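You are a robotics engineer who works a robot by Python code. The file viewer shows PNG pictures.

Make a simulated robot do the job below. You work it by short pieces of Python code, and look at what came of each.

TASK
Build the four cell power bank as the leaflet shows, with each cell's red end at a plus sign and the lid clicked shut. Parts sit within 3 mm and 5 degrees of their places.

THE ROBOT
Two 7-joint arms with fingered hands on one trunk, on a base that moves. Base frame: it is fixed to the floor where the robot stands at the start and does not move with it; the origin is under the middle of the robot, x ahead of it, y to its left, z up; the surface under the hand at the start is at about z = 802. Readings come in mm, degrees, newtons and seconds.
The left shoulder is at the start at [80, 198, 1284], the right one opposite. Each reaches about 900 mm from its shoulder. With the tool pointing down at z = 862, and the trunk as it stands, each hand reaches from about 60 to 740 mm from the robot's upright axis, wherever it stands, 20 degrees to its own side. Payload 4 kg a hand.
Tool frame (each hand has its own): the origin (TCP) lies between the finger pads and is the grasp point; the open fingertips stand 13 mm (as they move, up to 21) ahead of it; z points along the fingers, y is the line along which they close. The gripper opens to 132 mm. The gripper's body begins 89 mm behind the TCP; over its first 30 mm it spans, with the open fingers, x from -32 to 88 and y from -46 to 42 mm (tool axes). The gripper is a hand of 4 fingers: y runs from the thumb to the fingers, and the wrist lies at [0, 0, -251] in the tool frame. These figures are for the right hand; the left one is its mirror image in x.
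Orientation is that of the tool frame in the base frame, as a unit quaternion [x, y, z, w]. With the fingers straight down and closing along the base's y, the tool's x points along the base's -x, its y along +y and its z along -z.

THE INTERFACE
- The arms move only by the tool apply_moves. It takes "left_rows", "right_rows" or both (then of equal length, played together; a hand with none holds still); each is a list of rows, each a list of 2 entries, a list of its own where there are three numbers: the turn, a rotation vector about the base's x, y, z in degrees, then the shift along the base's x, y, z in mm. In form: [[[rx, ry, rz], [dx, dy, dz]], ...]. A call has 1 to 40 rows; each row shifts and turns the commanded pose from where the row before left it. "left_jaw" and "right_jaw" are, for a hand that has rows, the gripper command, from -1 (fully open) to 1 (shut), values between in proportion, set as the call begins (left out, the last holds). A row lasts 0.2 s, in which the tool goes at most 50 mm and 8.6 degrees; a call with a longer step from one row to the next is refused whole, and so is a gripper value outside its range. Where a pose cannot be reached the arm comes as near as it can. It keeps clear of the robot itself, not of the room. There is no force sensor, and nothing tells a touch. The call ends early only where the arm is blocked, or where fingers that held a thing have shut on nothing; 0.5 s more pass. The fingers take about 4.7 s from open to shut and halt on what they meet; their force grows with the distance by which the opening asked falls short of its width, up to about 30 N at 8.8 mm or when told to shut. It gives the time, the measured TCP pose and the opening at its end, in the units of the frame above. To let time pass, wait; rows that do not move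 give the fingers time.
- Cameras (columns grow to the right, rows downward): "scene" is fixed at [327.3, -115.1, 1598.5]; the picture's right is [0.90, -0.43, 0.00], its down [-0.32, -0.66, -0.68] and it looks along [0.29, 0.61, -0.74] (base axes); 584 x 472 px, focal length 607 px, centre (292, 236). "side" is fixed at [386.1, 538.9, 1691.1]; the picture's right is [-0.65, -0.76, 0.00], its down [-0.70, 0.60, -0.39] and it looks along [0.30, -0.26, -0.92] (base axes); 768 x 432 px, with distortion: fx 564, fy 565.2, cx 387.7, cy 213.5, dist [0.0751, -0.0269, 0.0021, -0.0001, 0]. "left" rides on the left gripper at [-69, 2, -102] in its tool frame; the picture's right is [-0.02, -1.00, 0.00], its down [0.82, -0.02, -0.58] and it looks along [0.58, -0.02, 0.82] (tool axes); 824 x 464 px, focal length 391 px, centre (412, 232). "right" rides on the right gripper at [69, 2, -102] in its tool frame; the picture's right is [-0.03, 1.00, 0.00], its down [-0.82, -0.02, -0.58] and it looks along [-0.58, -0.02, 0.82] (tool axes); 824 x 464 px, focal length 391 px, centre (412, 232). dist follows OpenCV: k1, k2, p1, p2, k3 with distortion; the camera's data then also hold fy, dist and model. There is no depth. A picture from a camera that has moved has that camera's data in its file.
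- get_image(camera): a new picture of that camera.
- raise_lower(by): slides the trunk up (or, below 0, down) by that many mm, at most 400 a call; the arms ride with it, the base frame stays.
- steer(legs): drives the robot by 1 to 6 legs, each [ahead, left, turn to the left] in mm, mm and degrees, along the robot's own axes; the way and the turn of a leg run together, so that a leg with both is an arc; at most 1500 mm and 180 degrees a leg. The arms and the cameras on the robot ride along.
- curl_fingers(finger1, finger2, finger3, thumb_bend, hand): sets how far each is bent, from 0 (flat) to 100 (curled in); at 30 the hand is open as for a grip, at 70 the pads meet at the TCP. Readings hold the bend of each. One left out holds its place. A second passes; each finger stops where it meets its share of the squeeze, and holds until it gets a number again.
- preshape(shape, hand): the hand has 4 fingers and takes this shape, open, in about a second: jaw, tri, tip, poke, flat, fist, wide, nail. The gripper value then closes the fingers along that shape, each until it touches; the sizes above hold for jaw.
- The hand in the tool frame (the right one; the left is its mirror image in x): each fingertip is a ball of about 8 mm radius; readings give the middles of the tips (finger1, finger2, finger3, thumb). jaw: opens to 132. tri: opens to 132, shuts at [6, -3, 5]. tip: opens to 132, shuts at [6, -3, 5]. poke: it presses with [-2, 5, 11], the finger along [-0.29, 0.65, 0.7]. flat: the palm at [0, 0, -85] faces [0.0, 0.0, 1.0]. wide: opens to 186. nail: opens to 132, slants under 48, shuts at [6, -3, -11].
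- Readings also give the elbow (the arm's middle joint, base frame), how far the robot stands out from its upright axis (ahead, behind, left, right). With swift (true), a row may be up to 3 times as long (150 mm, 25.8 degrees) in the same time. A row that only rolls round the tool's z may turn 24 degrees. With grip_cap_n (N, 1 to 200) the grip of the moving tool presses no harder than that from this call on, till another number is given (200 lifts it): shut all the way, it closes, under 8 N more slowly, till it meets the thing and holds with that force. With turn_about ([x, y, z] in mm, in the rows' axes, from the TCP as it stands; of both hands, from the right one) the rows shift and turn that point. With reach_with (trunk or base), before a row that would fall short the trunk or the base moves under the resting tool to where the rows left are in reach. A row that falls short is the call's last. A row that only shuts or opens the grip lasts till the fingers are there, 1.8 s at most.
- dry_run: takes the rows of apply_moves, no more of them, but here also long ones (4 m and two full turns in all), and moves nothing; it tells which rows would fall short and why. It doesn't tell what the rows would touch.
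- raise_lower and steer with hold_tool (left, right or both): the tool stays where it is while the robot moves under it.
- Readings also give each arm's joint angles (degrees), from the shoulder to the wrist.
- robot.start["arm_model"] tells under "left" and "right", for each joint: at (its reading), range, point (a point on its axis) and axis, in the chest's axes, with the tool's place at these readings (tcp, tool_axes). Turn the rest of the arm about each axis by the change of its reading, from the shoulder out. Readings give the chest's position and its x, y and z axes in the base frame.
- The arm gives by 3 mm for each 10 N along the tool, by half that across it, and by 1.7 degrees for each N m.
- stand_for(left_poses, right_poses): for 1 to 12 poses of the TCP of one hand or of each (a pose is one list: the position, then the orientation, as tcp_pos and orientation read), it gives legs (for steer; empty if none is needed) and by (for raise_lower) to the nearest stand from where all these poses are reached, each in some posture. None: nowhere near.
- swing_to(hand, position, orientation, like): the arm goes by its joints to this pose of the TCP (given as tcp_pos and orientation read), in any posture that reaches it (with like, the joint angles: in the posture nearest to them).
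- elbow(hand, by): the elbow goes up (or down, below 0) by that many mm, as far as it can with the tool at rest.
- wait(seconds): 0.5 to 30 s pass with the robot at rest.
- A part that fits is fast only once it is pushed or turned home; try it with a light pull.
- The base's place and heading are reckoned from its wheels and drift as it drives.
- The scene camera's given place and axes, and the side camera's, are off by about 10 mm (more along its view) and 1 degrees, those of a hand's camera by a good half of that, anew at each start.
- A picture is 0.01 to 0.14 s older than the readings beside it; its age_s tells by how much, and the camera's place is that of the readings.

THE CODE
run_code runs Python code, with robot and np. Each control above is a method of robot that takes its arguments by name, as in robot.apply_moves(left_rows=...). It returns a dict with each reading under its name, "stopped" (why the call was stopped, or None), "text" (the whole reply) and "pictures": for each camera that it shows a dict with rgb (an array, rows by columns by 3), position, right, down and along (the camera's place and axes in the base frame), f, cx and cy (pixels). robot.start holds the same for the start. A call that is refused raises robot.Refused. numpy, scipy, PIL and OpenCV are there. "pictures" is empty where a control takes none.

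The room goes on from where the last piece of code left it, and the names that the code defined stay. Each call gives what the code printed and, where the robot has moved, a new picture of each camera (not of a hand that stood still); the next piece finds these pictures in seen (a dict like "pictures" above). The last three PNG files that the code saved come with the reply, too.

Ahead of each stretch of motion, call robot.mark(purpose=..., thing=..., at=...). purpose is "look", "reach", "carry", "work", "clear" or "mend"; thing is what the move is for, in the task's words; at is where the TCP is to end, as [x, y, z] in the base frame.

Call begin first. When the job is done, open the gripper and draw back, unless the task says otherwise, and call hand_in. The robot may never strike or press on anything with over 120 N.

Request:
begin()

```text
The code runs in /workdir/runs/start0.
t: 0.0
left_tcp_pos: [378.9, 512.9, 1001.1]
left_orientation: [0.001, 1.0, 0.001, 0.0]
left_width: 132.0
left_shape: jaw
left_bend: [30.0, 30.0, 30.0, 30.0]
left_fingertips: [[-18.5, 73.5, 5.2], [17.5, 73.6, 4.7], [18.2, -73.8, 4.4], [-17.6, -74.1, 5.5]]
left_joint angles: [46.6, -8.5, 95.7, 30.5, 72.0, -161.6, 115.4]
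left_elbow: [180.5, 303.2, 1143.0]
right_tcp_pos: [634.2, 34.4, 1024.5]
right_orientation: [0.001, 1.0, 0.0, 0.0]
right_width: 132.2
right_shape: jaw
right_bend: [30.0, 30.0, 30.0, 30.0]
right_fingertips: [[17.8, 74.0, 5.5], [-17.8, 73.6, 5.0], [-18.6, -74.2, 4.9], [18.2, -74.1, 4.3]]
right_joint angles: [-22.7, 54.0, 21.4, 40.2, 113.8, 155.1, 46.5]
right_elbow: [363.3, -76.5, 1175.9]
trunk travel left (down, up): [-693.0, 147.0]
robot x, y, heading: [-0.7, -0.5, 0.2]
stands out: [696.0, 275.0, 597.0, 284.0]
chest position: [3.6, 2.5, 1282.9]
chest axes: [[1.0, 0.0, -0.0027], [0.0, 1.0, -0.0016], [0.0027, 0.0016, 1.0]]
at 0 s; pictures: scene, right, left, side
```

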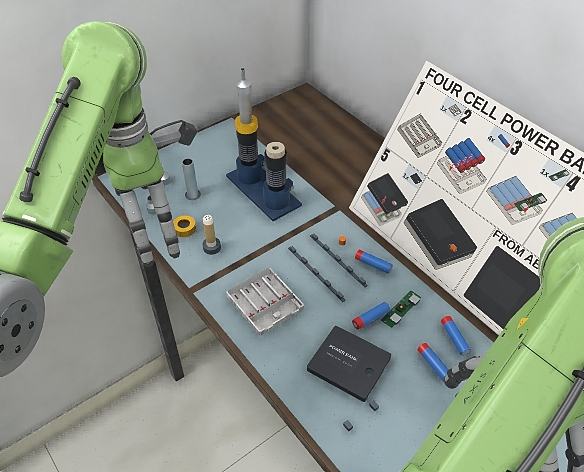

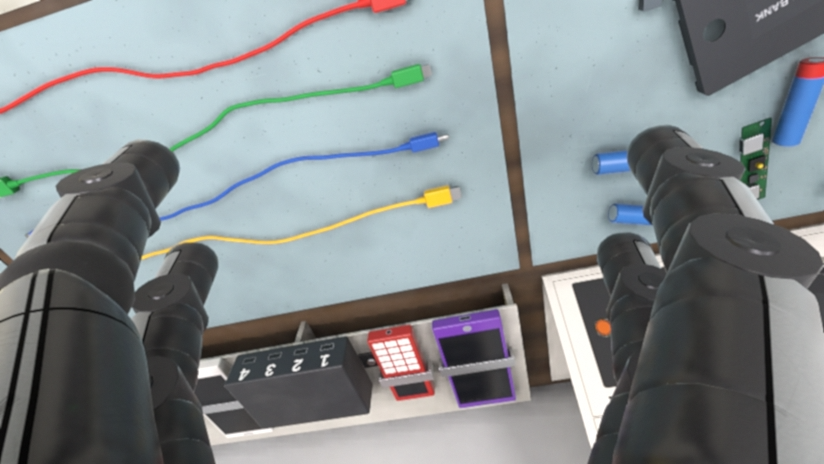

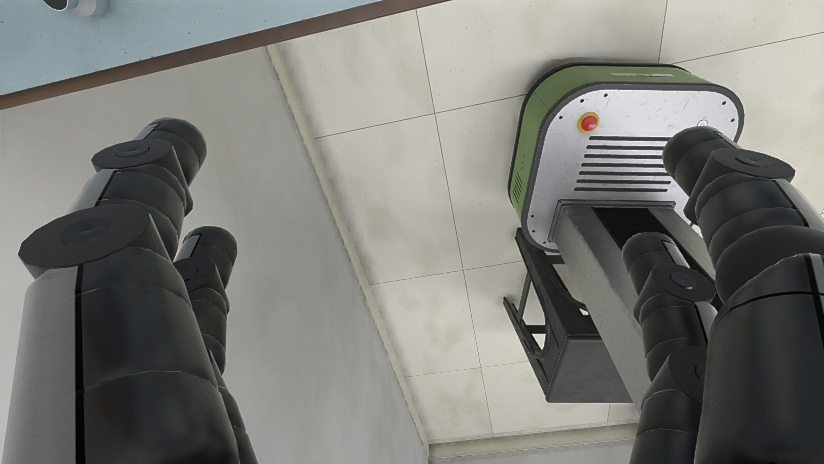

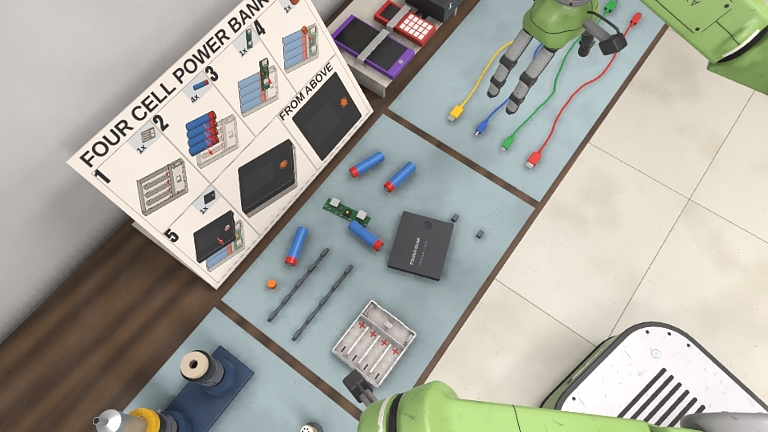

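```python
from PIL import Image
import cv2, os
S=robot.start
print(S.keys())
for k,v in S['pictures'].items():
    print(k,{a:(b if a!='rgb' else b.shape) for a,b in v.items()})
print(S['arm_model'])
def crop(p,box,s,name):
    rgb=p['rgb'] if isinstance(p,dict) else p
    im=Image.fromarray(np.asarray(rgb).astype(np.uint8)).crop(box)
    im=im.resize((int(im.width*s),int(im.height*s)),Image.BICUBIC); im.save(name)
crop(S['pictures']['side'],(60,0,380,300),4,'a.png')
crop(S['pictures']['scene'],(350,50,584,340),4,'b.png')
crop(S['pictures']['side'],(240,130,510,410),4,'c.png')
```

```text
dict_keys(['stopped', 'text', 't', 'left_tcp_pos', 'left_orientation', 'left_width', 'left_shape', 'left_bend', 'left_fingertips', 'left_joint angles', 'left_elbow', 'right_tcp_pos', 'right_orientation', 'right_width', 'right_shape', 'right_bend', 'right_fingertips', 'right_joint angles', 'right_elbow', 'trunk travel left (down, up)', 'robot x, y, heading', 'stands out', 'chest position', 'chest axes', 'pictures', 'arm_model'])
scene {'position': array([ 327.3, -115.1, 1598.5]), 'right': array([ 0.901 , -0.4338,  0.    ]), 'down': array([-0.3201, -0.6647, -0.675 ]), 'along': array([ 0.2928,  0.6082, -0.7378]), 'f': 606.7, 'cx': 292.0, 'cy': 236.0, 'age_s': 0.094, 'rgb': (472, 584, 3)}
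right {'position': array([ 567.1,   36.6, 1125.5]), 'right': array([ 0.0267,  0.9997, -0.0013]), 'down': array([ 0.8158, -0.0211,  0.578 ]), 'along': array([ 0.5777, -0.0165, -0.816 ]), 'f': 391.3, 'cx': 412.0, 'cy': 232.0, 'age_s': 0.032, 'rgb': (464, 824, 3)}
left {'position': array([ 447.5,  515.6, 1103.5]), 'right': array([ 2.490e-02, -9.997e-01, -2.000e-04]), 'down': array([-0.8161, -0.0204,  0.5776]), 'along': array([-0.5774, -0.0142, -0.8164]), 'f': 391.3, 'cx': 412.0, 'cy': 232.0, 'age_s': 0.03, 'rgb': (464, 824, 3)}
side {'position': array([ 386.1,  538.9, 1691.1]), 'right': array([-0.6537, -0.7568,  0.    ]), 'down': array([-0.6954,  0.6006, -0.3945]), 'along': array([ 0.2986, -0.2579, -0.9189]), 'f': 564.0, 'cx': 387.7, 'cy': 213.5, 'fy': 565.2, 'dist': array([ 0.0751, -0.0269,  0.0021, -0.0001,  0.    ]), 'model': 'radial', 'age_s': 0.075, 'rgb': (432, 768, 3)}
{'left': {'at': [46.64, -8.49, 95.66, 30.48, 72.04, -161.6, 115.38], 'range': [[-107.0, 107.0], [-66.0, 124.0], [-26.0, 95.0], [2.0, 147.0], [-164.0, 164.0], [-164.0, 164.0], [-172.0, 172.0]], 'point': [[76.3, 195.4, 100.7], [76.5, 195.5, 0.7], [60.0, 177.8, -165.5], [176.3, 301.0, -137.3], [247.1, 376.0, -123.6], [373.0, 509.4, -26.7], [373.3, 509.7, -96.7]], 'axis': [[-0.0027, -0.0016, 1.0], [0.7271, -0.6866, 0.0009], [0.7271, -0.6866, 0.0009], [0.7271, -0.6866, 0.0009], [-0.6069, -0.6433, -0.4668], [-0.3738, -0.7842, 0.4952], [-0.0047, -0.0041, 1.0]], 'slides': [False, False, False, False, False, False, False], 'tcp': [374.2, 510.5, -278.1], 'tool_axes': [[-1.0, 0.0005, -0.0047], [0.0005, 1.0, 0.0041], [0.0047, 0.0041, -1.0]]}, 'right': {'at': [-22.67, 53.97, 21.39, 40.23, 113.81, 155.11, 46.49], 'range': [[-107.0, 107.0], [-66.0, 124.0], [-26.0, 95.0], [2.0, 147.0], [-164.0, 164.0], [-164.0, 164.0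], [-172.0, 172.0]], 'point': [[76.3, -199.7, 100.1], [76.5, -199.5, 0.0], [202.1, -147.1, -98.3], [360.5, -80.9, -105.4], [456.1, -41.0, -95.4], [628.5, 31.0, -5.2], [628.8, 31.1, -75.2]], 'axis': [[0.0027, 0.0016, -1.0], [0.3854, -0.9228, -0.0004], [0.3854, -0.9228, -0.0004], [0.3854, -0.9228, -0.0004], [0.8311, 0.3469, 0.4347], [0.5986, 0.6291, -0.4959], [0.0046, 0.0025, -1.0]], 'slides': [False, False, False, False, False, False, False], 'tcp': [629.7, 31.6, -256.5], 'tool_axes': [[-1.0, 0.0001, -0.0046], [0.0001, 1.0, 0.0025], [0.0046, 0.0025, -1.0]]}}
at 0 s; pictures: a.png, b.png, c.png
```

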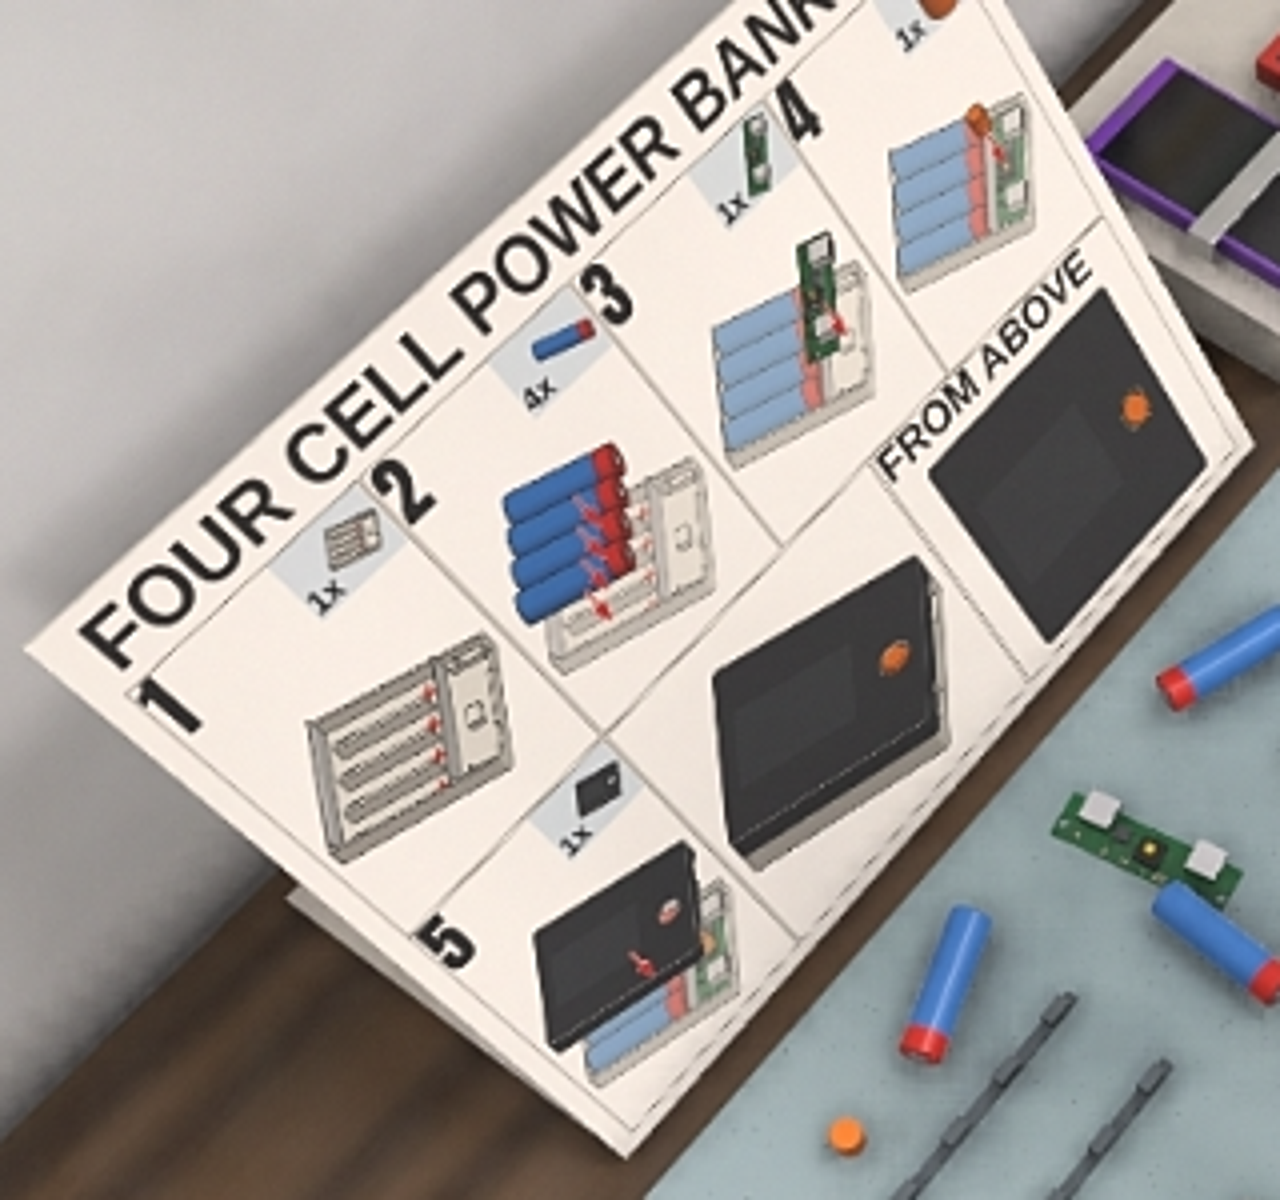

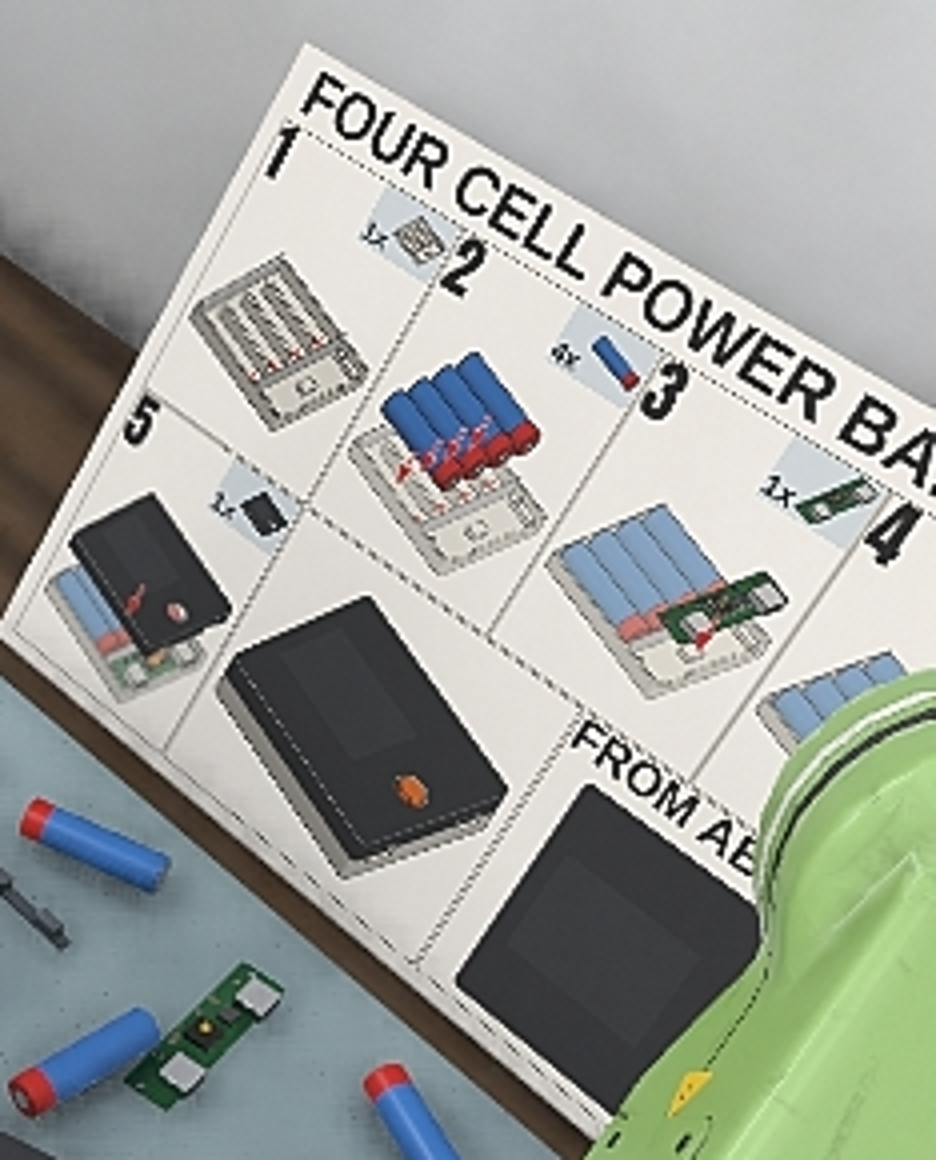

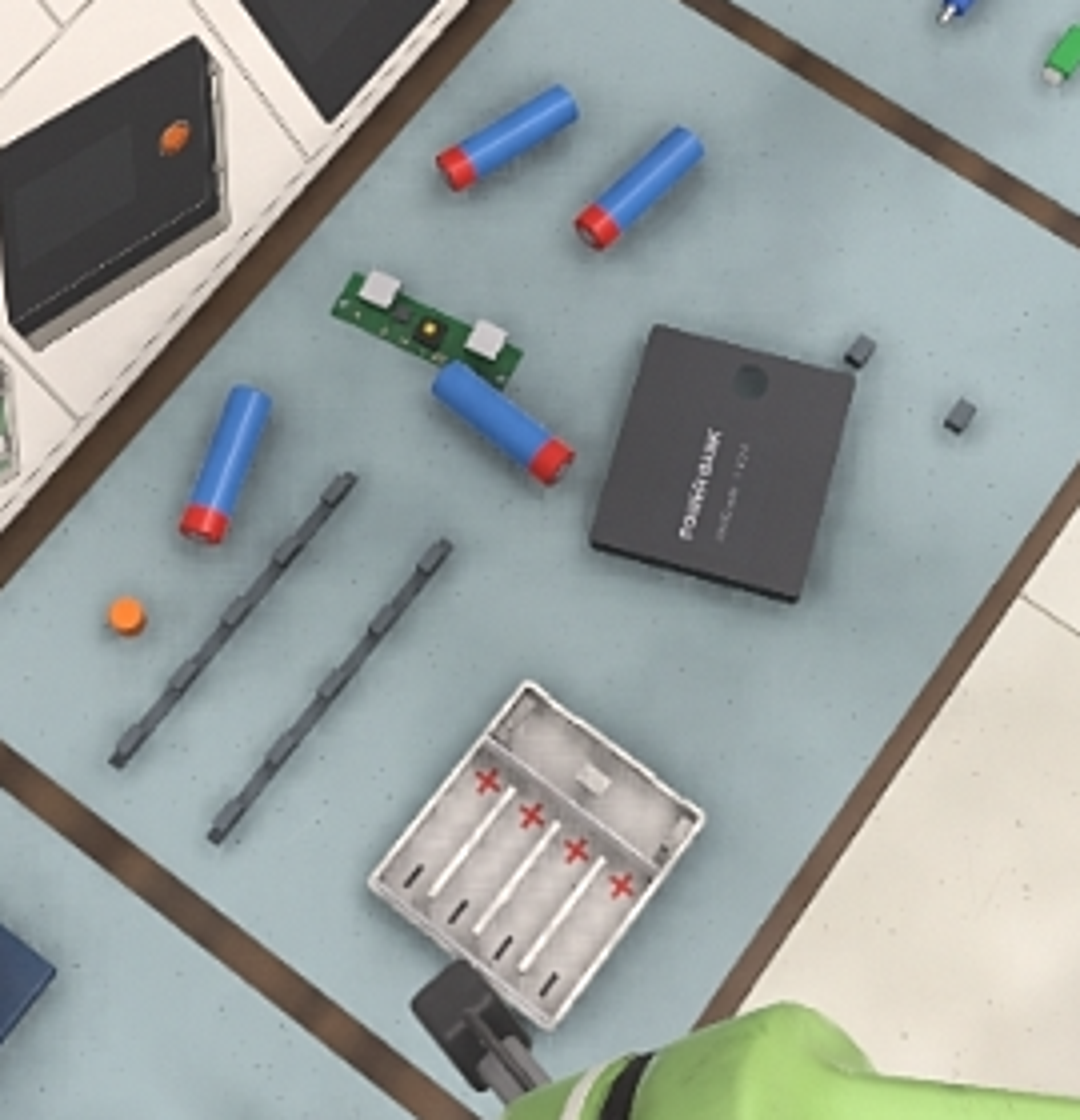

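```python
from scipy.spatial.transform import Rotation as Rot
np.set_printoptions(precision=2,suppress=True,linewidth=150)
def camR(p): return np.array([p['right'],p['down'],p['along']],float)
def proj(p,X):
    X=np.asarray(X,float); c=(X-p['position'])@camR(p).T
    x=c[...,0]/c[...,2]; y=c[...,1]/c[...,2]
    if 'dist' in p:
        k1,k2,p1,p2,k3=p['dist']; r2=x*x+y*y; k=1+k1*r2+k2*r2**2+k3*r2**3
        x,y=x*k+2*p1*x*y+p2*(r2+2*x*x), y*k+p1*(r2+2*y*y)+2*p2*x*y
    return np.stack([p['cx']+p['f']*x,p['cy']+p.get('fy',p['f'])*y],-1)
def ray(p,uv):
    x=(uv[0]-p['cx'])/p['f']; y=(uv[1]-p['cy'])/p.get('fy',p['f'])
    if 'dist' in p:
        x,y=cv2.undistortPoints(np.array([[[x,y]]],float),np.eye(3),np.array(p['dist']))[0,0]
    d=np.array([x,y,1.])@camR(p); return d/np.linalg.norm(d)
def hit(p,uv,z):
    d=ray(p,uv); return p['position']+d*(z-p['position'][2])/d[2]
def tri(obs):
    A=np.zeros((3,3));b=np.zeros(3)
    for p,uv in obs:
        d=ray(p,uv);M=np.eye(3)-np.outer(d,d);A+=M;b+=M@p['position']
    X=np.linalg.solve(A,b)
    return X,[proj(p,X)-np.array(uv) for p,uv in obs]
def ortho(p,x0,x1,y0,y1,z,s,name=None,grid=20):
    # image up = +x, left = +y
    H=int((x1-x0)*s);W=int((y1-y0)*s)
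    xs=x1-(np.arange(H)+.5)/s; ys=y1-(np.arange(W)+.5)/s
    X=np.stack(list(np.meshgrid(xs,ys,indexing='ij'))+[np.full((H,W),z)],-1)
    uv=proj(p,X).astype(np.float32)-0.5
    im=cv2.remap(np.asarray(p['rgb']).astype(np.uint8),uv[...,0],uv[...,1],cv2.INTER_CUBIC)
    if grid:
        ov=im.copy()
        for x in range(int(np.ceil(x0/grid))*grid,int(x1),grid):
            r=int((x1-x)*s); cv2.line(ov,(0,r),(W,r),(255,255,0),1); cv2.putText(im,str(x),(2,r-2),0,0.4,(255,0,0),1);cv2.putText(ov,str(x),(2,r-2),0,0.4,(255,0,0),1)
        for y in range(int(np.ceil(y0/grid))*grid,int(y1),grid):
            c=int((y1-y)*s); cv2.line(ov,(c,0),(c,H),(255,255,0),1); cv2.putText(im,str(y),(c+2,12),0,0.4,(255,0,0),1);cv2.putText(ov,str(y),(c+2,12),0,0.4,(255,0,0),1)
        im=cv2.addWeighted(im,.7,ov,.3,0)
    if name: Image.fromarray(im).save(name)
    return im
P0=S['pictures']
ortho(P0['side'],480,900,120,620,805,2.2,'a.png')
ortho(P0['scene'],480,900,120,620,805,2.2,'b.png')
crop(P0['scene'],(210,220,490,440),4.5,'c.png')
```

```text
at 0 s; pictures: a.png, b.png, c.png
```

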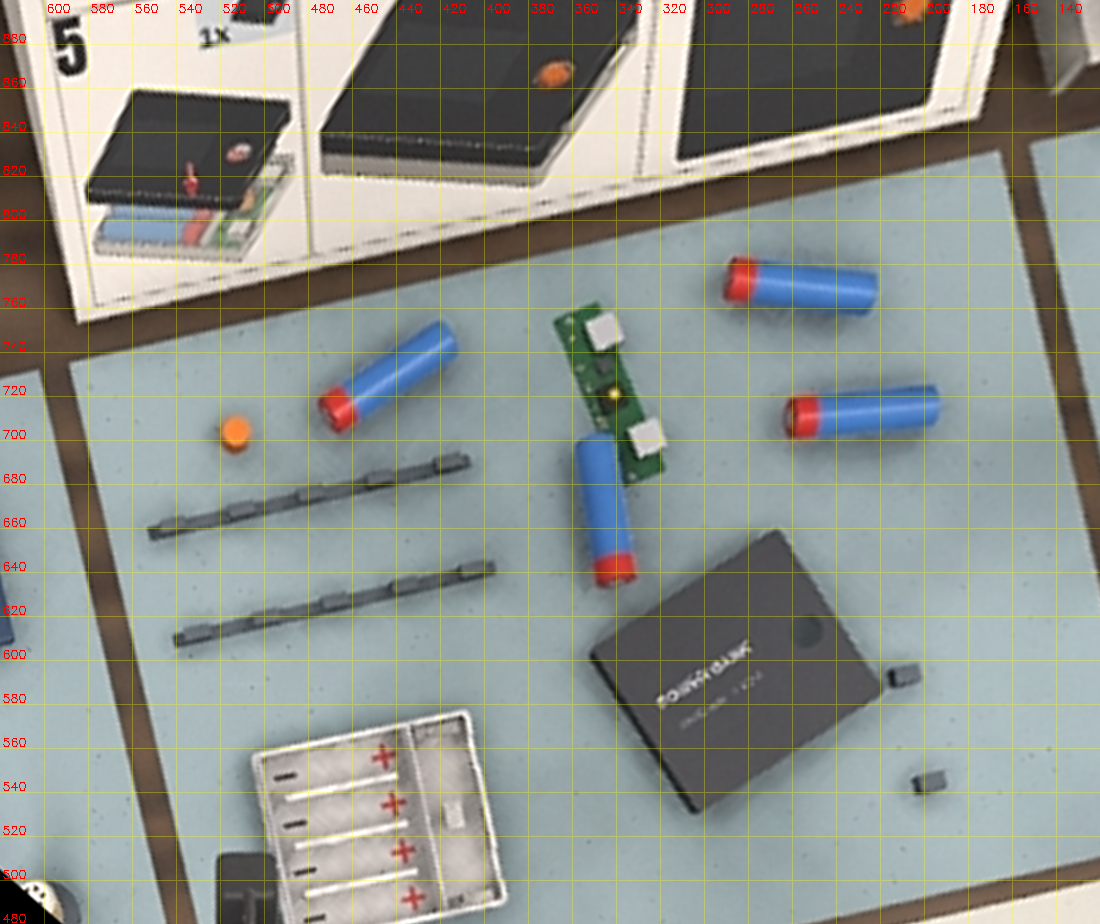

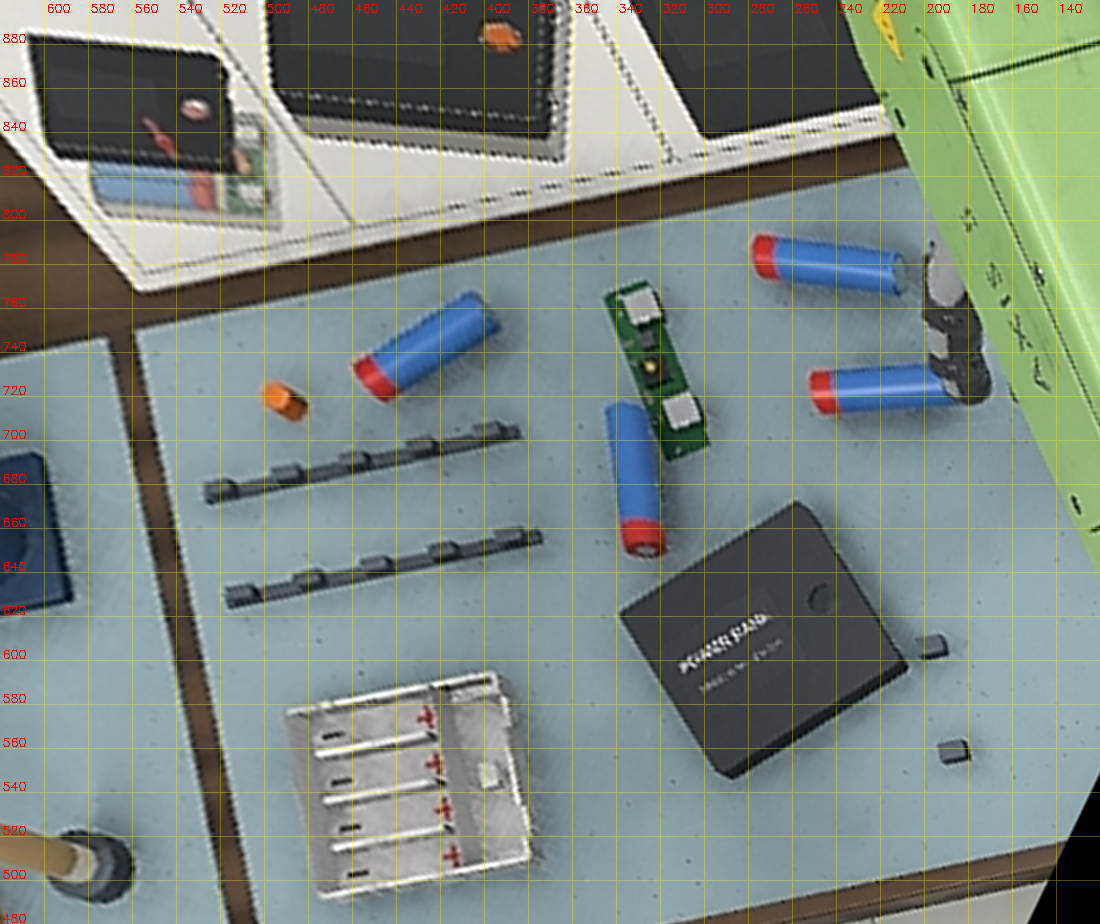

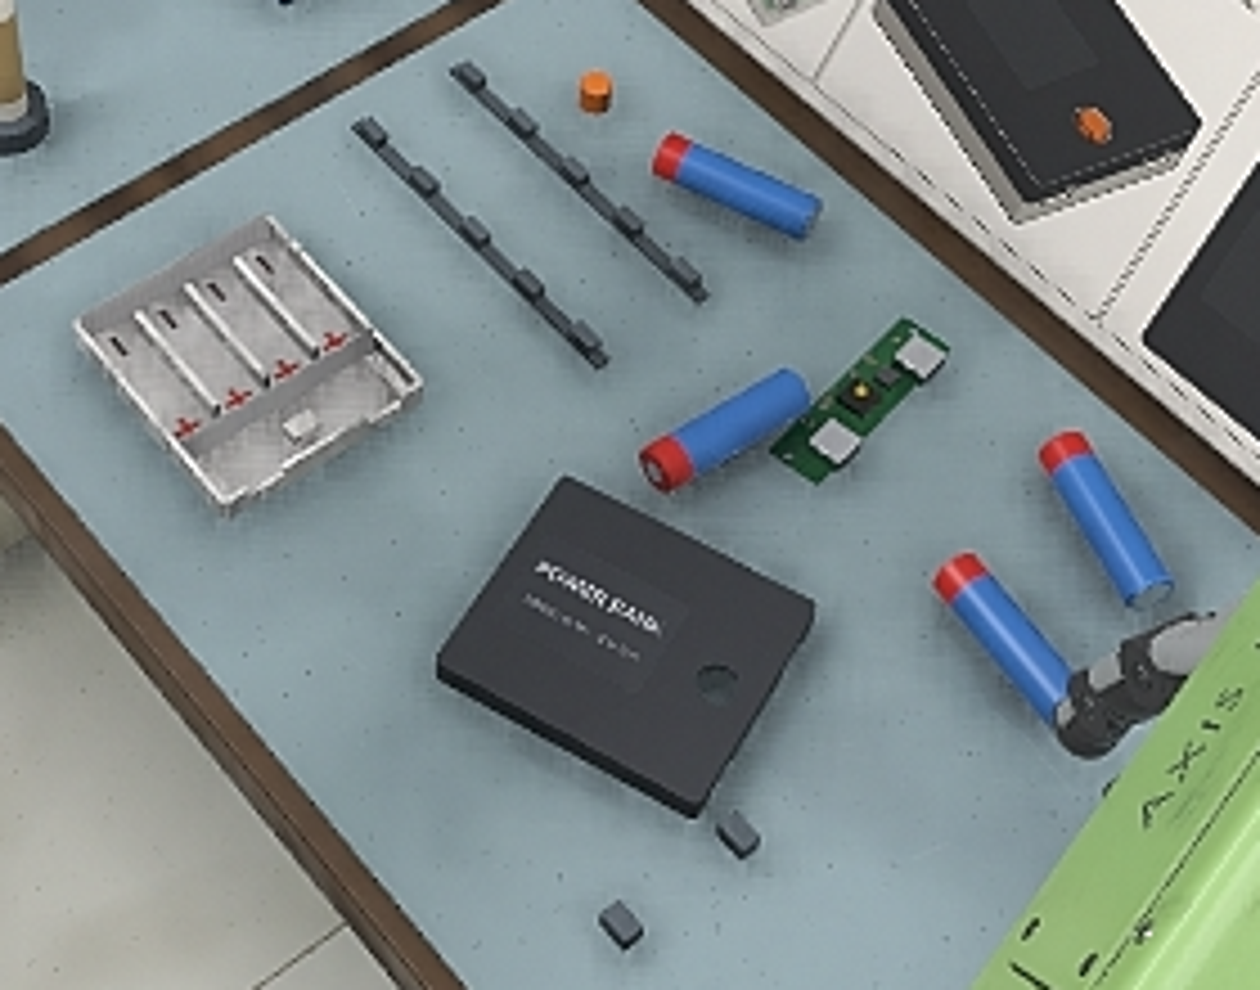

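```python
sc,sd=P0['scene'],P0['side']
print('leaflet top-left',tri([(sc,(426.5,61)),(sd,(66.5,162))]))
print('leaflet bot-left',tri([(sc,(349,208)),(sd,(217,289.5))]))
R0=Rot.from_quat([0,1,0,0])
def Rz(a): return Rot.from_euler('z',a,degrees=True)
def quat(yaw): return list((Rz(yaw)*R0).as_quat())
poses=[[775,250,815]+quat(-6),[775,250,815]+quat(-186),[720,220,815]+quat(5),[735,440,815]+quat(32),[735,440,815]+quat(-148),[710,505,812]+quat(-90),[530,450,820]+quat(11),[530,450,820]+quat(-169),[600,280,812]+quat(-58),[500,450,900]+quat(-169),[775,250,900]+quat(-6)]
print(robot.stand_for(left_poses=poses)['text'])
AM=S['arm_model']['left']
def fk(q):
    R=np.eye(3);t=np.zeros(3)
    for i in range(7):
        a=np.array(AM['axis'][i]);p=np.array(AM['point'][i])
        Ri=Rot.from_rotvec(a/np.linalg.norm(a)*np.radians(q[i]-AM['at'][i])).as_matrix()
        t=R@(p-Ri@p)+t; R=R@Ri
    return R@np.array(AM['tcp'])+t, R@np.array(AM['tool_axes']).T
from scipy.optimize import least_squares
def ik(pos,yaw,q0,chest):
    Rt=(Rz(yaw)*R0).as_matrix(); rg=np.array(AM['range']); rg[6]=[-500,500]
    def f(q):
        p,R=fk(q)
        return np.r_[p+chest-pos,200*Rot.from_matrix(R@Rt.T).as_rotvec(),0.02*(q-q0)]
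    r=least_squares(f,np.clip(q0,rg[:,0]+.1,rg[:,1]-.1),bounds=(rg[:,0],rg[:,1]))
    return r.x,np.linalg.norm(r.fun[:6])
for dx,dy,dz in [(150,0,0),(150,0,-100)]:
    ch=np.array([3.6+dx,2.5+dy,1282.9+dz]); print(dx,dy,dz)
    for pos in [(530,450,820),(500,450,860),(735,440,815),(775,250,815),(720,220,815),(680,340,815),(710,505,812),(600,280,812)]:
        print(pos,*ik(np.array(pos),0,np.array(AM['at']),ch))
```

```text
leaflet top-left (array([ 935.62,  621.23, 1028.35]), [array([-1.94,  1.5 ]), array([-1.72, -2.8 ])])
leaflet bot-left (array([776.76, 584.22, 770.68]), [array([-4.21,  2.05]), array([-2.59, -4.73])])
legs: [[225.0, 75.0, 0.0], [0.0, 0.0, -15.0]]
by: 0.0
150 0 0
(530, 450, 820) [  40.06  -22.9    71.73   52.53   45.   -126.9    94.97] 0.015478790610118216
(500, 450, 860) [  43.06  -29.07   77.     59.91   52.67 -138.29   99.64] 0.016390374528612556
(735, 440, 815) [  25.6    30.93   35.26   23.04   34.89 -108.66   99.27] 0.031061205940020292
(775, 250, 815) [   5.42   25.68   41.38   23.1    35.59 -109.95  120.1 ] 0.02476576790201898
(720, 220, 815) [   2.53    5.32   59.28   29.92   38.91 -116.26  126.3 ] 0.012546950777135328
(680, 340, 815) [  17.49   -0.41   62.24   34.32   40.22 -118.72  112.69] 0.011015335610306525
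(710, 505, 812) [  32.61   35.6    29.87   22.17   33.78 -106.43   91.17] 0.03927733301126547
(600, 280, 812) [  12.46  -27.68   75.9    50.84   42.84 -123.21  120.33] 0.015212105045541952
150 0 -100
(530, 450, 820) [  40.05  -24.     85.88   51.38   61.63 -149.8   111.6 ] 0.010691306639792345
(500, 450, 860) [  43.04  -30.31   95.     53.2    74.26 -163.99  121.24] 0.008097227821716721
(735, 440, 815) [  25.6    29.14   48.48   24.44   45.77 -128.05  110.15] 0.020602183758456558
(775, 250, 815) [   5.43   24.46   54.7    23.24   46.17 -128.58  130.68] 0.017436204607038597
(720, 220, 815) [   2.54    5.15   72.42   28.46   50.38 -134.88  137.77] 0.009340760751625982
(680, 340, 815) [  17.5    -0.52   75.03   33.37   52.79 -138.35  125.26] 0.007270348231515233
(710, 505, 812) [  32.61   32.84   43.94   24.13   44.57 -126.17  101.97] 0.02441039598095613
(600, 280, 812) [  12.47  -30.21   91.48   49.21   56.67 -143.51  134.16] 0.01163807510164955
at 0 s; pictures: scene, side
```

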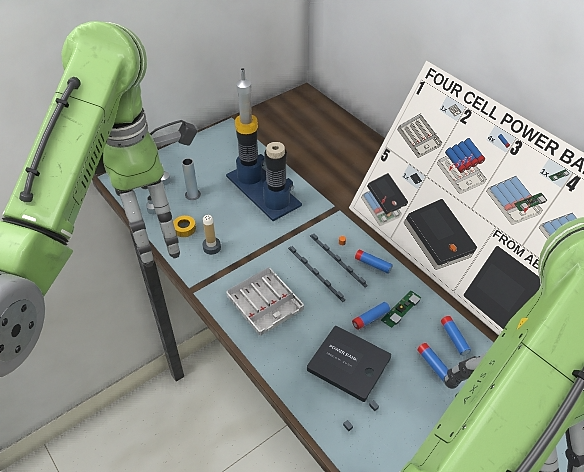

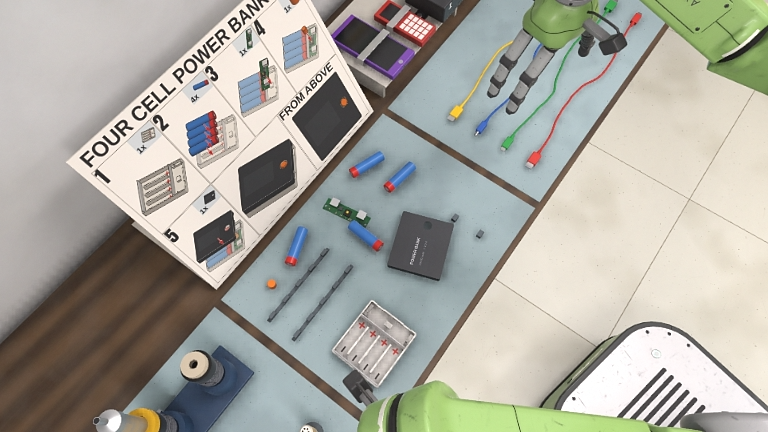

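```python
robot.mark(purpose="reach",thing="cells",at=[539,513,1001])
r=robot.steer(legs=[[160,0,0]])
print(r['text'])
last=r
LOG=[]
def snap(tag=''):
    g=robot.get_image(camera='left')
    p=g['pictures']['left']; p=dict(p); p['tag']=tag
    src=g if 'left_tcp_pos' in g else last
    p['tcp']=np.array(src['left_tcp_pos']); p['q']=np.array(src['left_orientation']); p['tips']=np.array(src['left_fingertips'])
    LOG.append(p); print('pic',len(LOG)-1,tag,p['tcp'],p['q'],p['position'],p['age_s']); return p
g=robot.get_image(camera='left'); print(g['text'])
p=snap('after drive')
```

```text
t: 2.2
left_tcp_pos: [540.7, 514.8, 1001.1]
left_orientation: [0.0, 1.0, 0.0, -0.002]
left_width: 132.0
left_shape: jaw
left_bend: [30.0, 30.0, 30.0, 30.0]
left_fingertips: [[-18.5, 73.5, 5.2], [17.5, 73.6, 4.7], [18.2, -73.8, 4.4], [-17.6, -74.1, 5.5]]
left_joint angles: [46.6, -8.4, 95.8, 30.2, 72.0, -161.6, 115.4]
left_elbow: [340.0, 305.8, 1146.1]
right_tcp_pos: [797.6, 37.8, 1023.8]
right_orientation: [-0.002, 1.0, 0.0, -0.002]
right_width: 132.2
right_shape: jaw
right_bend: [30.0, 30.0, 30.0, 30.0]
right_fingertips: [[17.8, 74.0, 5.5], [-17.8, 73.6, 5.0], [-18.6, -74.2, 4.9], [18.2, -74.1, 4.3]]
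right_joint angles: [-22.7, 54.1, 21.4, 40.1, 113.7, 155.2, 46.4]
right_elbow: [523.8, -77.6, 1179.0]
trunk travel left (down, up): [-693.0, 147.0]
robot x, y, heading: [158.9, 3.3, 0.3]
stands out: [698.0, 275.0, 597.0, 284.0]
chest position: [166.0, 3.5, 1283.5]
chest axes: [[1.0, 0.0026, -0.0039], [-0.0026, 1.0, -0.0016], [0.0039, 0.0017, 1.0]]
taken
pic 0 after drive [ 540.7  514.8 1001.1] [ 0.  1.  0. -0.] [ 609.6  516.2 1103.5] 0.038
at 2 s; pictures: scene, right, left, side
```

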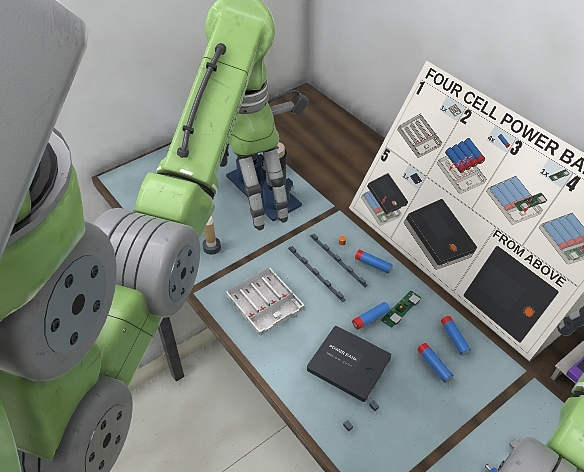

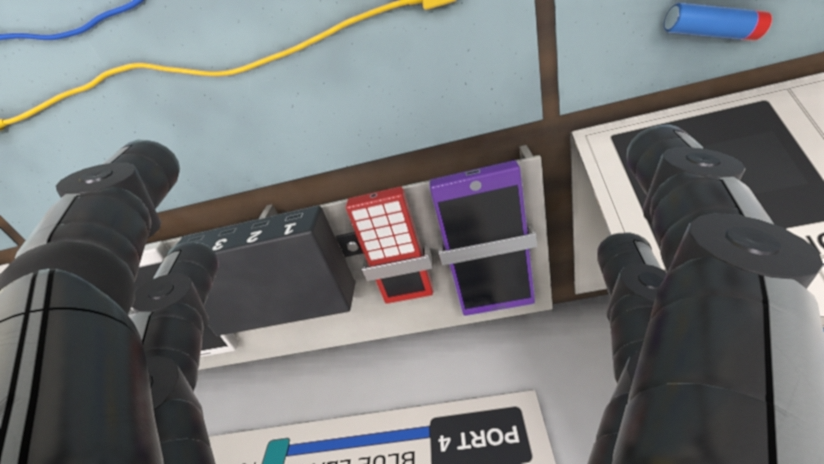

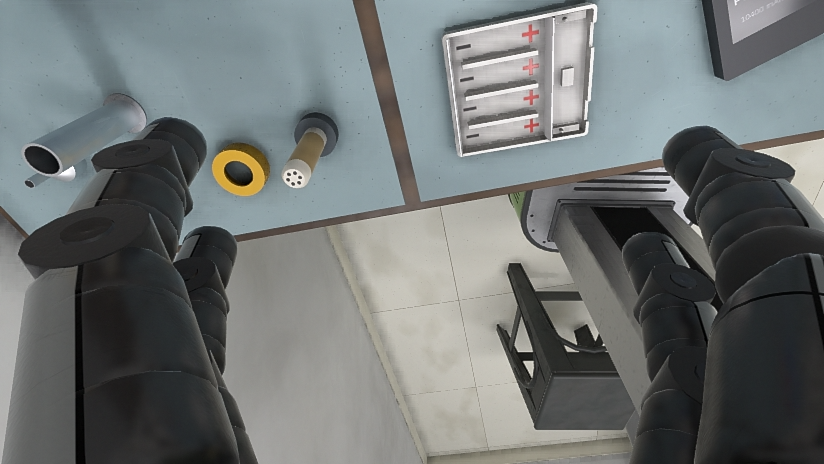

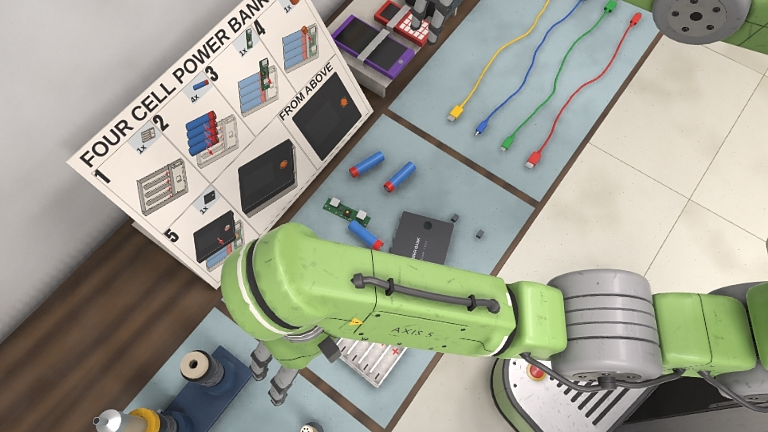

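```python
P1=dict(seen)
print(g.keys())
crop(LOG[0],(430,0,620,170),6,'a.png')
def avg(cam,n=6):
    ps=[robot.get_image(camera=cam)['pictures'][cam] for i in range(n)]
    p=dict(ps[0]); p['rgb']=np.mean([np.asarray(q['rgb'],float) for q in ps],0).round().astype(np.uint8); return p
sc1=avg('scene'); sd1=avg('side')
crop(sc1,(430,120,584,260),7,'b.png')
crop(sc1,(215,255,315,345),11,'c.png')
```

```text
dict_keys(['stopped', 'text', 'taken', 'pictures'])
at 2 s; pictures: a.png, b.png, c.png
```

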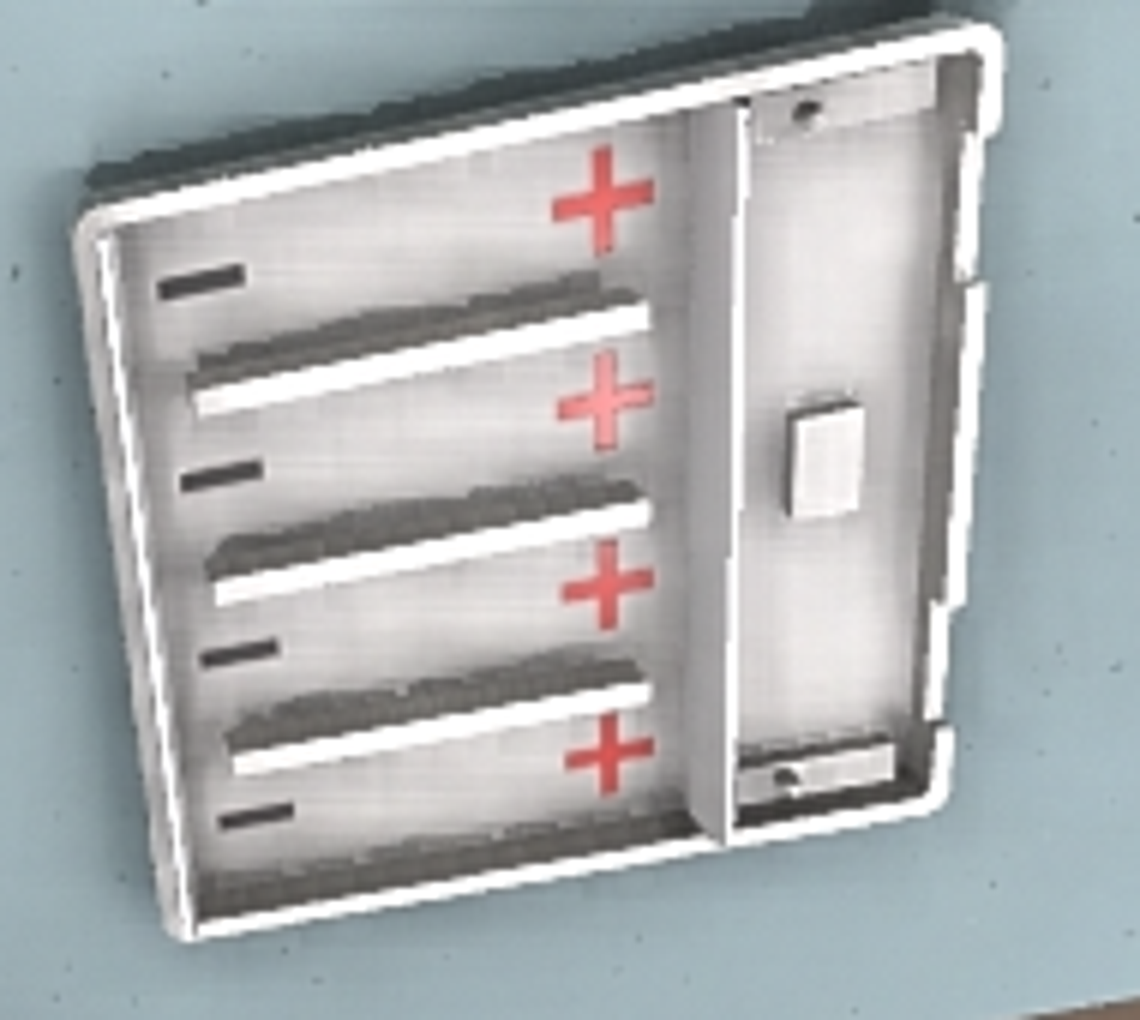

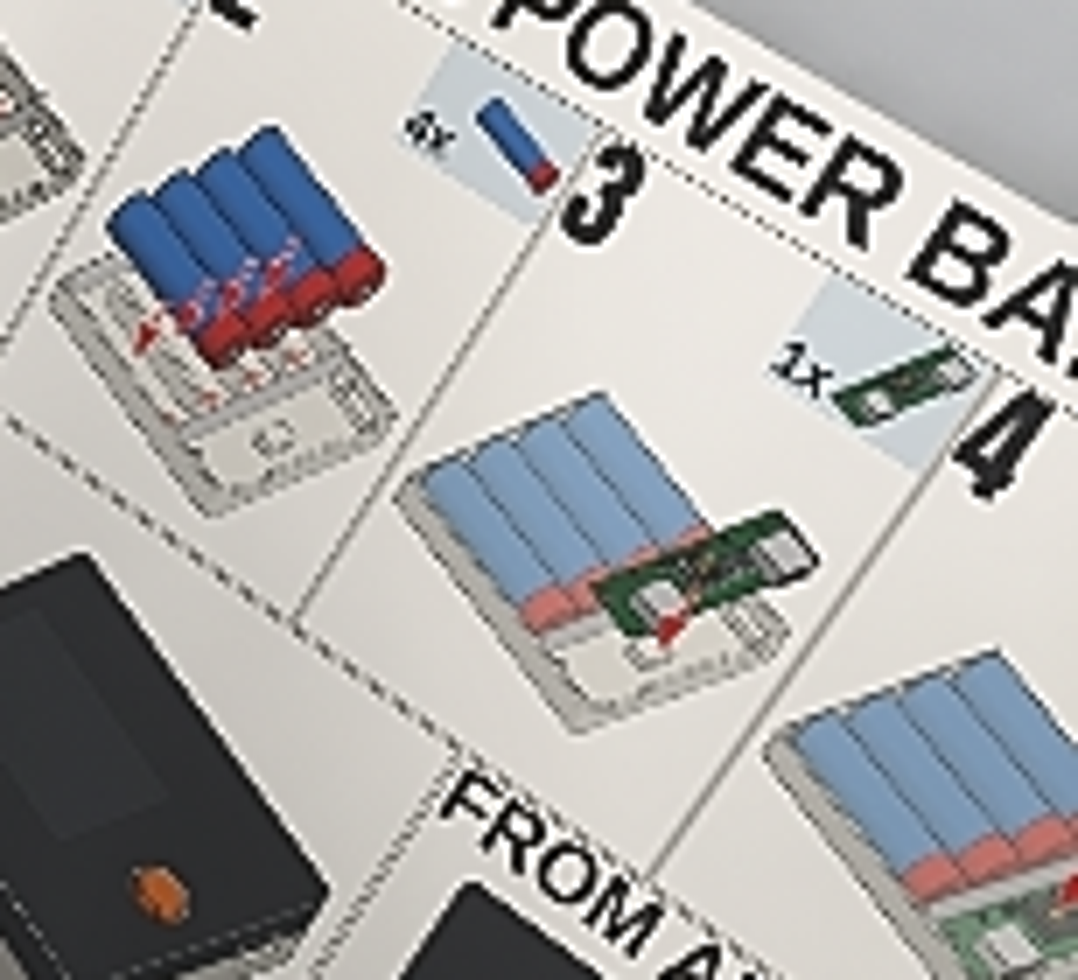

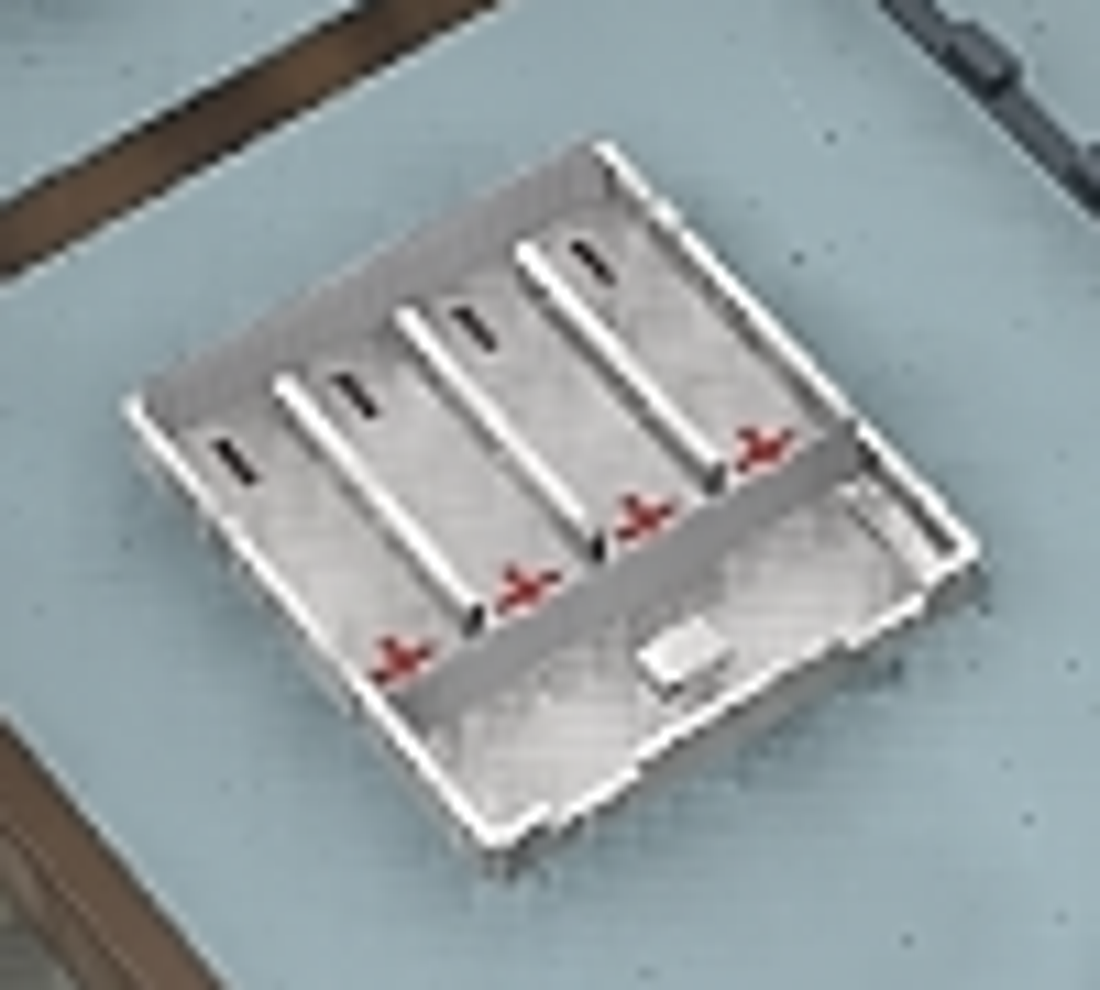

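```python
CMD={'p':np.array(last['left_tcp_pos'],float),'yaw':0.0}
def show(r):
    R=Rot.from_quat(r['left_orientation'])*R0.inv()
    z=Rot.from_quat(r['left_orientation']).apply([0,0,1])
    print('t',r['t'],'stop',r['stopped'],'tcp',np.array(r['left_tcp_pos']),'cmd',CMD['p'],'yaw %.2f (%.2f)'%(R.as_euler('ZYX',degrees=True)[0],CMD['yaw']),'tilt',np.degrees(z[:2]),'w',r['left_width'],r['left_shape'])
    print('  tips',r['left_fingertips'],'bend',r['left_bend'],'q',r['left_joint angles'],'chest',r['chest position'])
def plan(pts,yaw,step=35,astep=8.0,yawspan=(0,1),blend=25,ease=True):
    P=[CMD['p']]+[np.array(p,float) for p in pts]
    path=[P[0]]
    for i in range(1,len(P)-1):
        a,b,c=P[i-1],P[i],P[i+1]
        d1=min(blend,np.linalg.norm(b-a)/2);d2=min(blend,np.linalg.norm(c-b)/2)
        s=b-(b-a)/np.linalg.norm(b-a)*d1;e=b+(c-b)/np.linalg.norm(c-b)*d2
        for t in np.linspace(0,1,12): path.append((1-t)**2*s+2*t*(1-t)*b+t*t*e)
    path.append(P[-1]);path=np.array(path)
    L=np.r_[0,np.cumsum(np.linalg.norm(np.diff(path,axis=0),axis=1)+1e-9)]
    for n in range(1,41):
        t=np.linspace(0,1,n+1)
        u=(t-0.6*np.sin(2*np.pi*t)/(2*np.pi)) if ease else t
        X=np.stack([np.interp(u*L[-1],L,path[:,k]) for k in range(3)],1)
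        Y=CMD['yaw']+(yaw-CMD['yaw'])*np.clip((t-yawspan[0])/(yawspan[1]-yawspan[0]),0,1)
        dX=np.diff(X,axis=0);dY=np.diff(Y)
        if np.linalg.norm(dX,axis=1).max()<=step and np.abs(dY).max()<=astep: break
    return [[[0,0,float(a)],[float(v) for v in d]] for a,d in zip(dY,dX)]
def go(pts,yaw=None,jaw=None,cap=None,hold=0,**kw):
    global last
    if np.ndim(pts)==1: pts=[pts]
    if yaw is None: yaw=CMD['yaw']
    rows=plan(pts,yaw,**kw)+[[[0,0,0],[0,0,0]]]*hold
    a={'left_rows':rows}
    if jaw is not None:a['left_jaw']=float(jaw)
    if cap is not None:a['grip_cap_n']=cap
    last=robot.apply_moves(**a)
    CMD['p']=np.array(pts[-1],float);CMD['yaw']=yaw
    show(last)
    if last['stopped']: print(last['text']); raise RuntimeError('stopped')
    return last
def jw(w): return 1-2*w/132.
def snap(tag=''):
    p=avg('left',4); p['tag']=tag
    p['tcp']=np.array(last['left_tcp_pos']); p['q']=np.array(last['left_orientation']); p['tips']=np.array(last['left_fingertips']);p['cmd']=CMD['p'].copy();p['yaw']=CMD['yaw']
    LOG.append(p); print('pic',len(LOG)-1,tag); return p
robot.mark(purpose="reach",thing="first cell",at=[735,440,812])
last=robot.preshape(shape='tip',hand='left'); show(last)
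go([575,470,915],yaw=-25,jaw=jw(82))
snap('tray on the way')
```

```text
t 3.1 stop None tcp [ 538.3  514.9 1002.5] cmd [ 540.7  514.8 1001.1] yaw 0.00 (0.00) tilt [-0.11  0.  ] w 132.0 tip
  tips [[-18.5, 73.5, 5.2], [17.5, 73.6, 4.7], [18.2, -73.8, 4.4], [-17.6, -74.1, 5.5]] bend [30.0, 30.0, 30.0, 30.0] q [46.6, -8.5, 95.8, 30.3, 72.0, -161.6, 115.4] chest [163.9, 2.8, 1283.8]
t 5.1 stop None tcp [574.3 468.1 915.8] cmd [575. 470. 915.] yaw -24.96 (-25.00) tilt [-0.39 -0.15] w 82.4 tip
  tips [[-17.9, 48.6, 4.7], [18.5, 49.0, 4.9], [18.1, -49.0, 4.7], [-18.7, -49.3, 5.2]] bend [45.0, 45.0, 45.0, 46.0] q [38.9, -13.4, 81.5, 43.5, 58.4, -145.9, 84.5] chest [165.2, 1.6, 1283.2]
pic 1 tray on the way
at 5 s; pictures: scene, left, side
```

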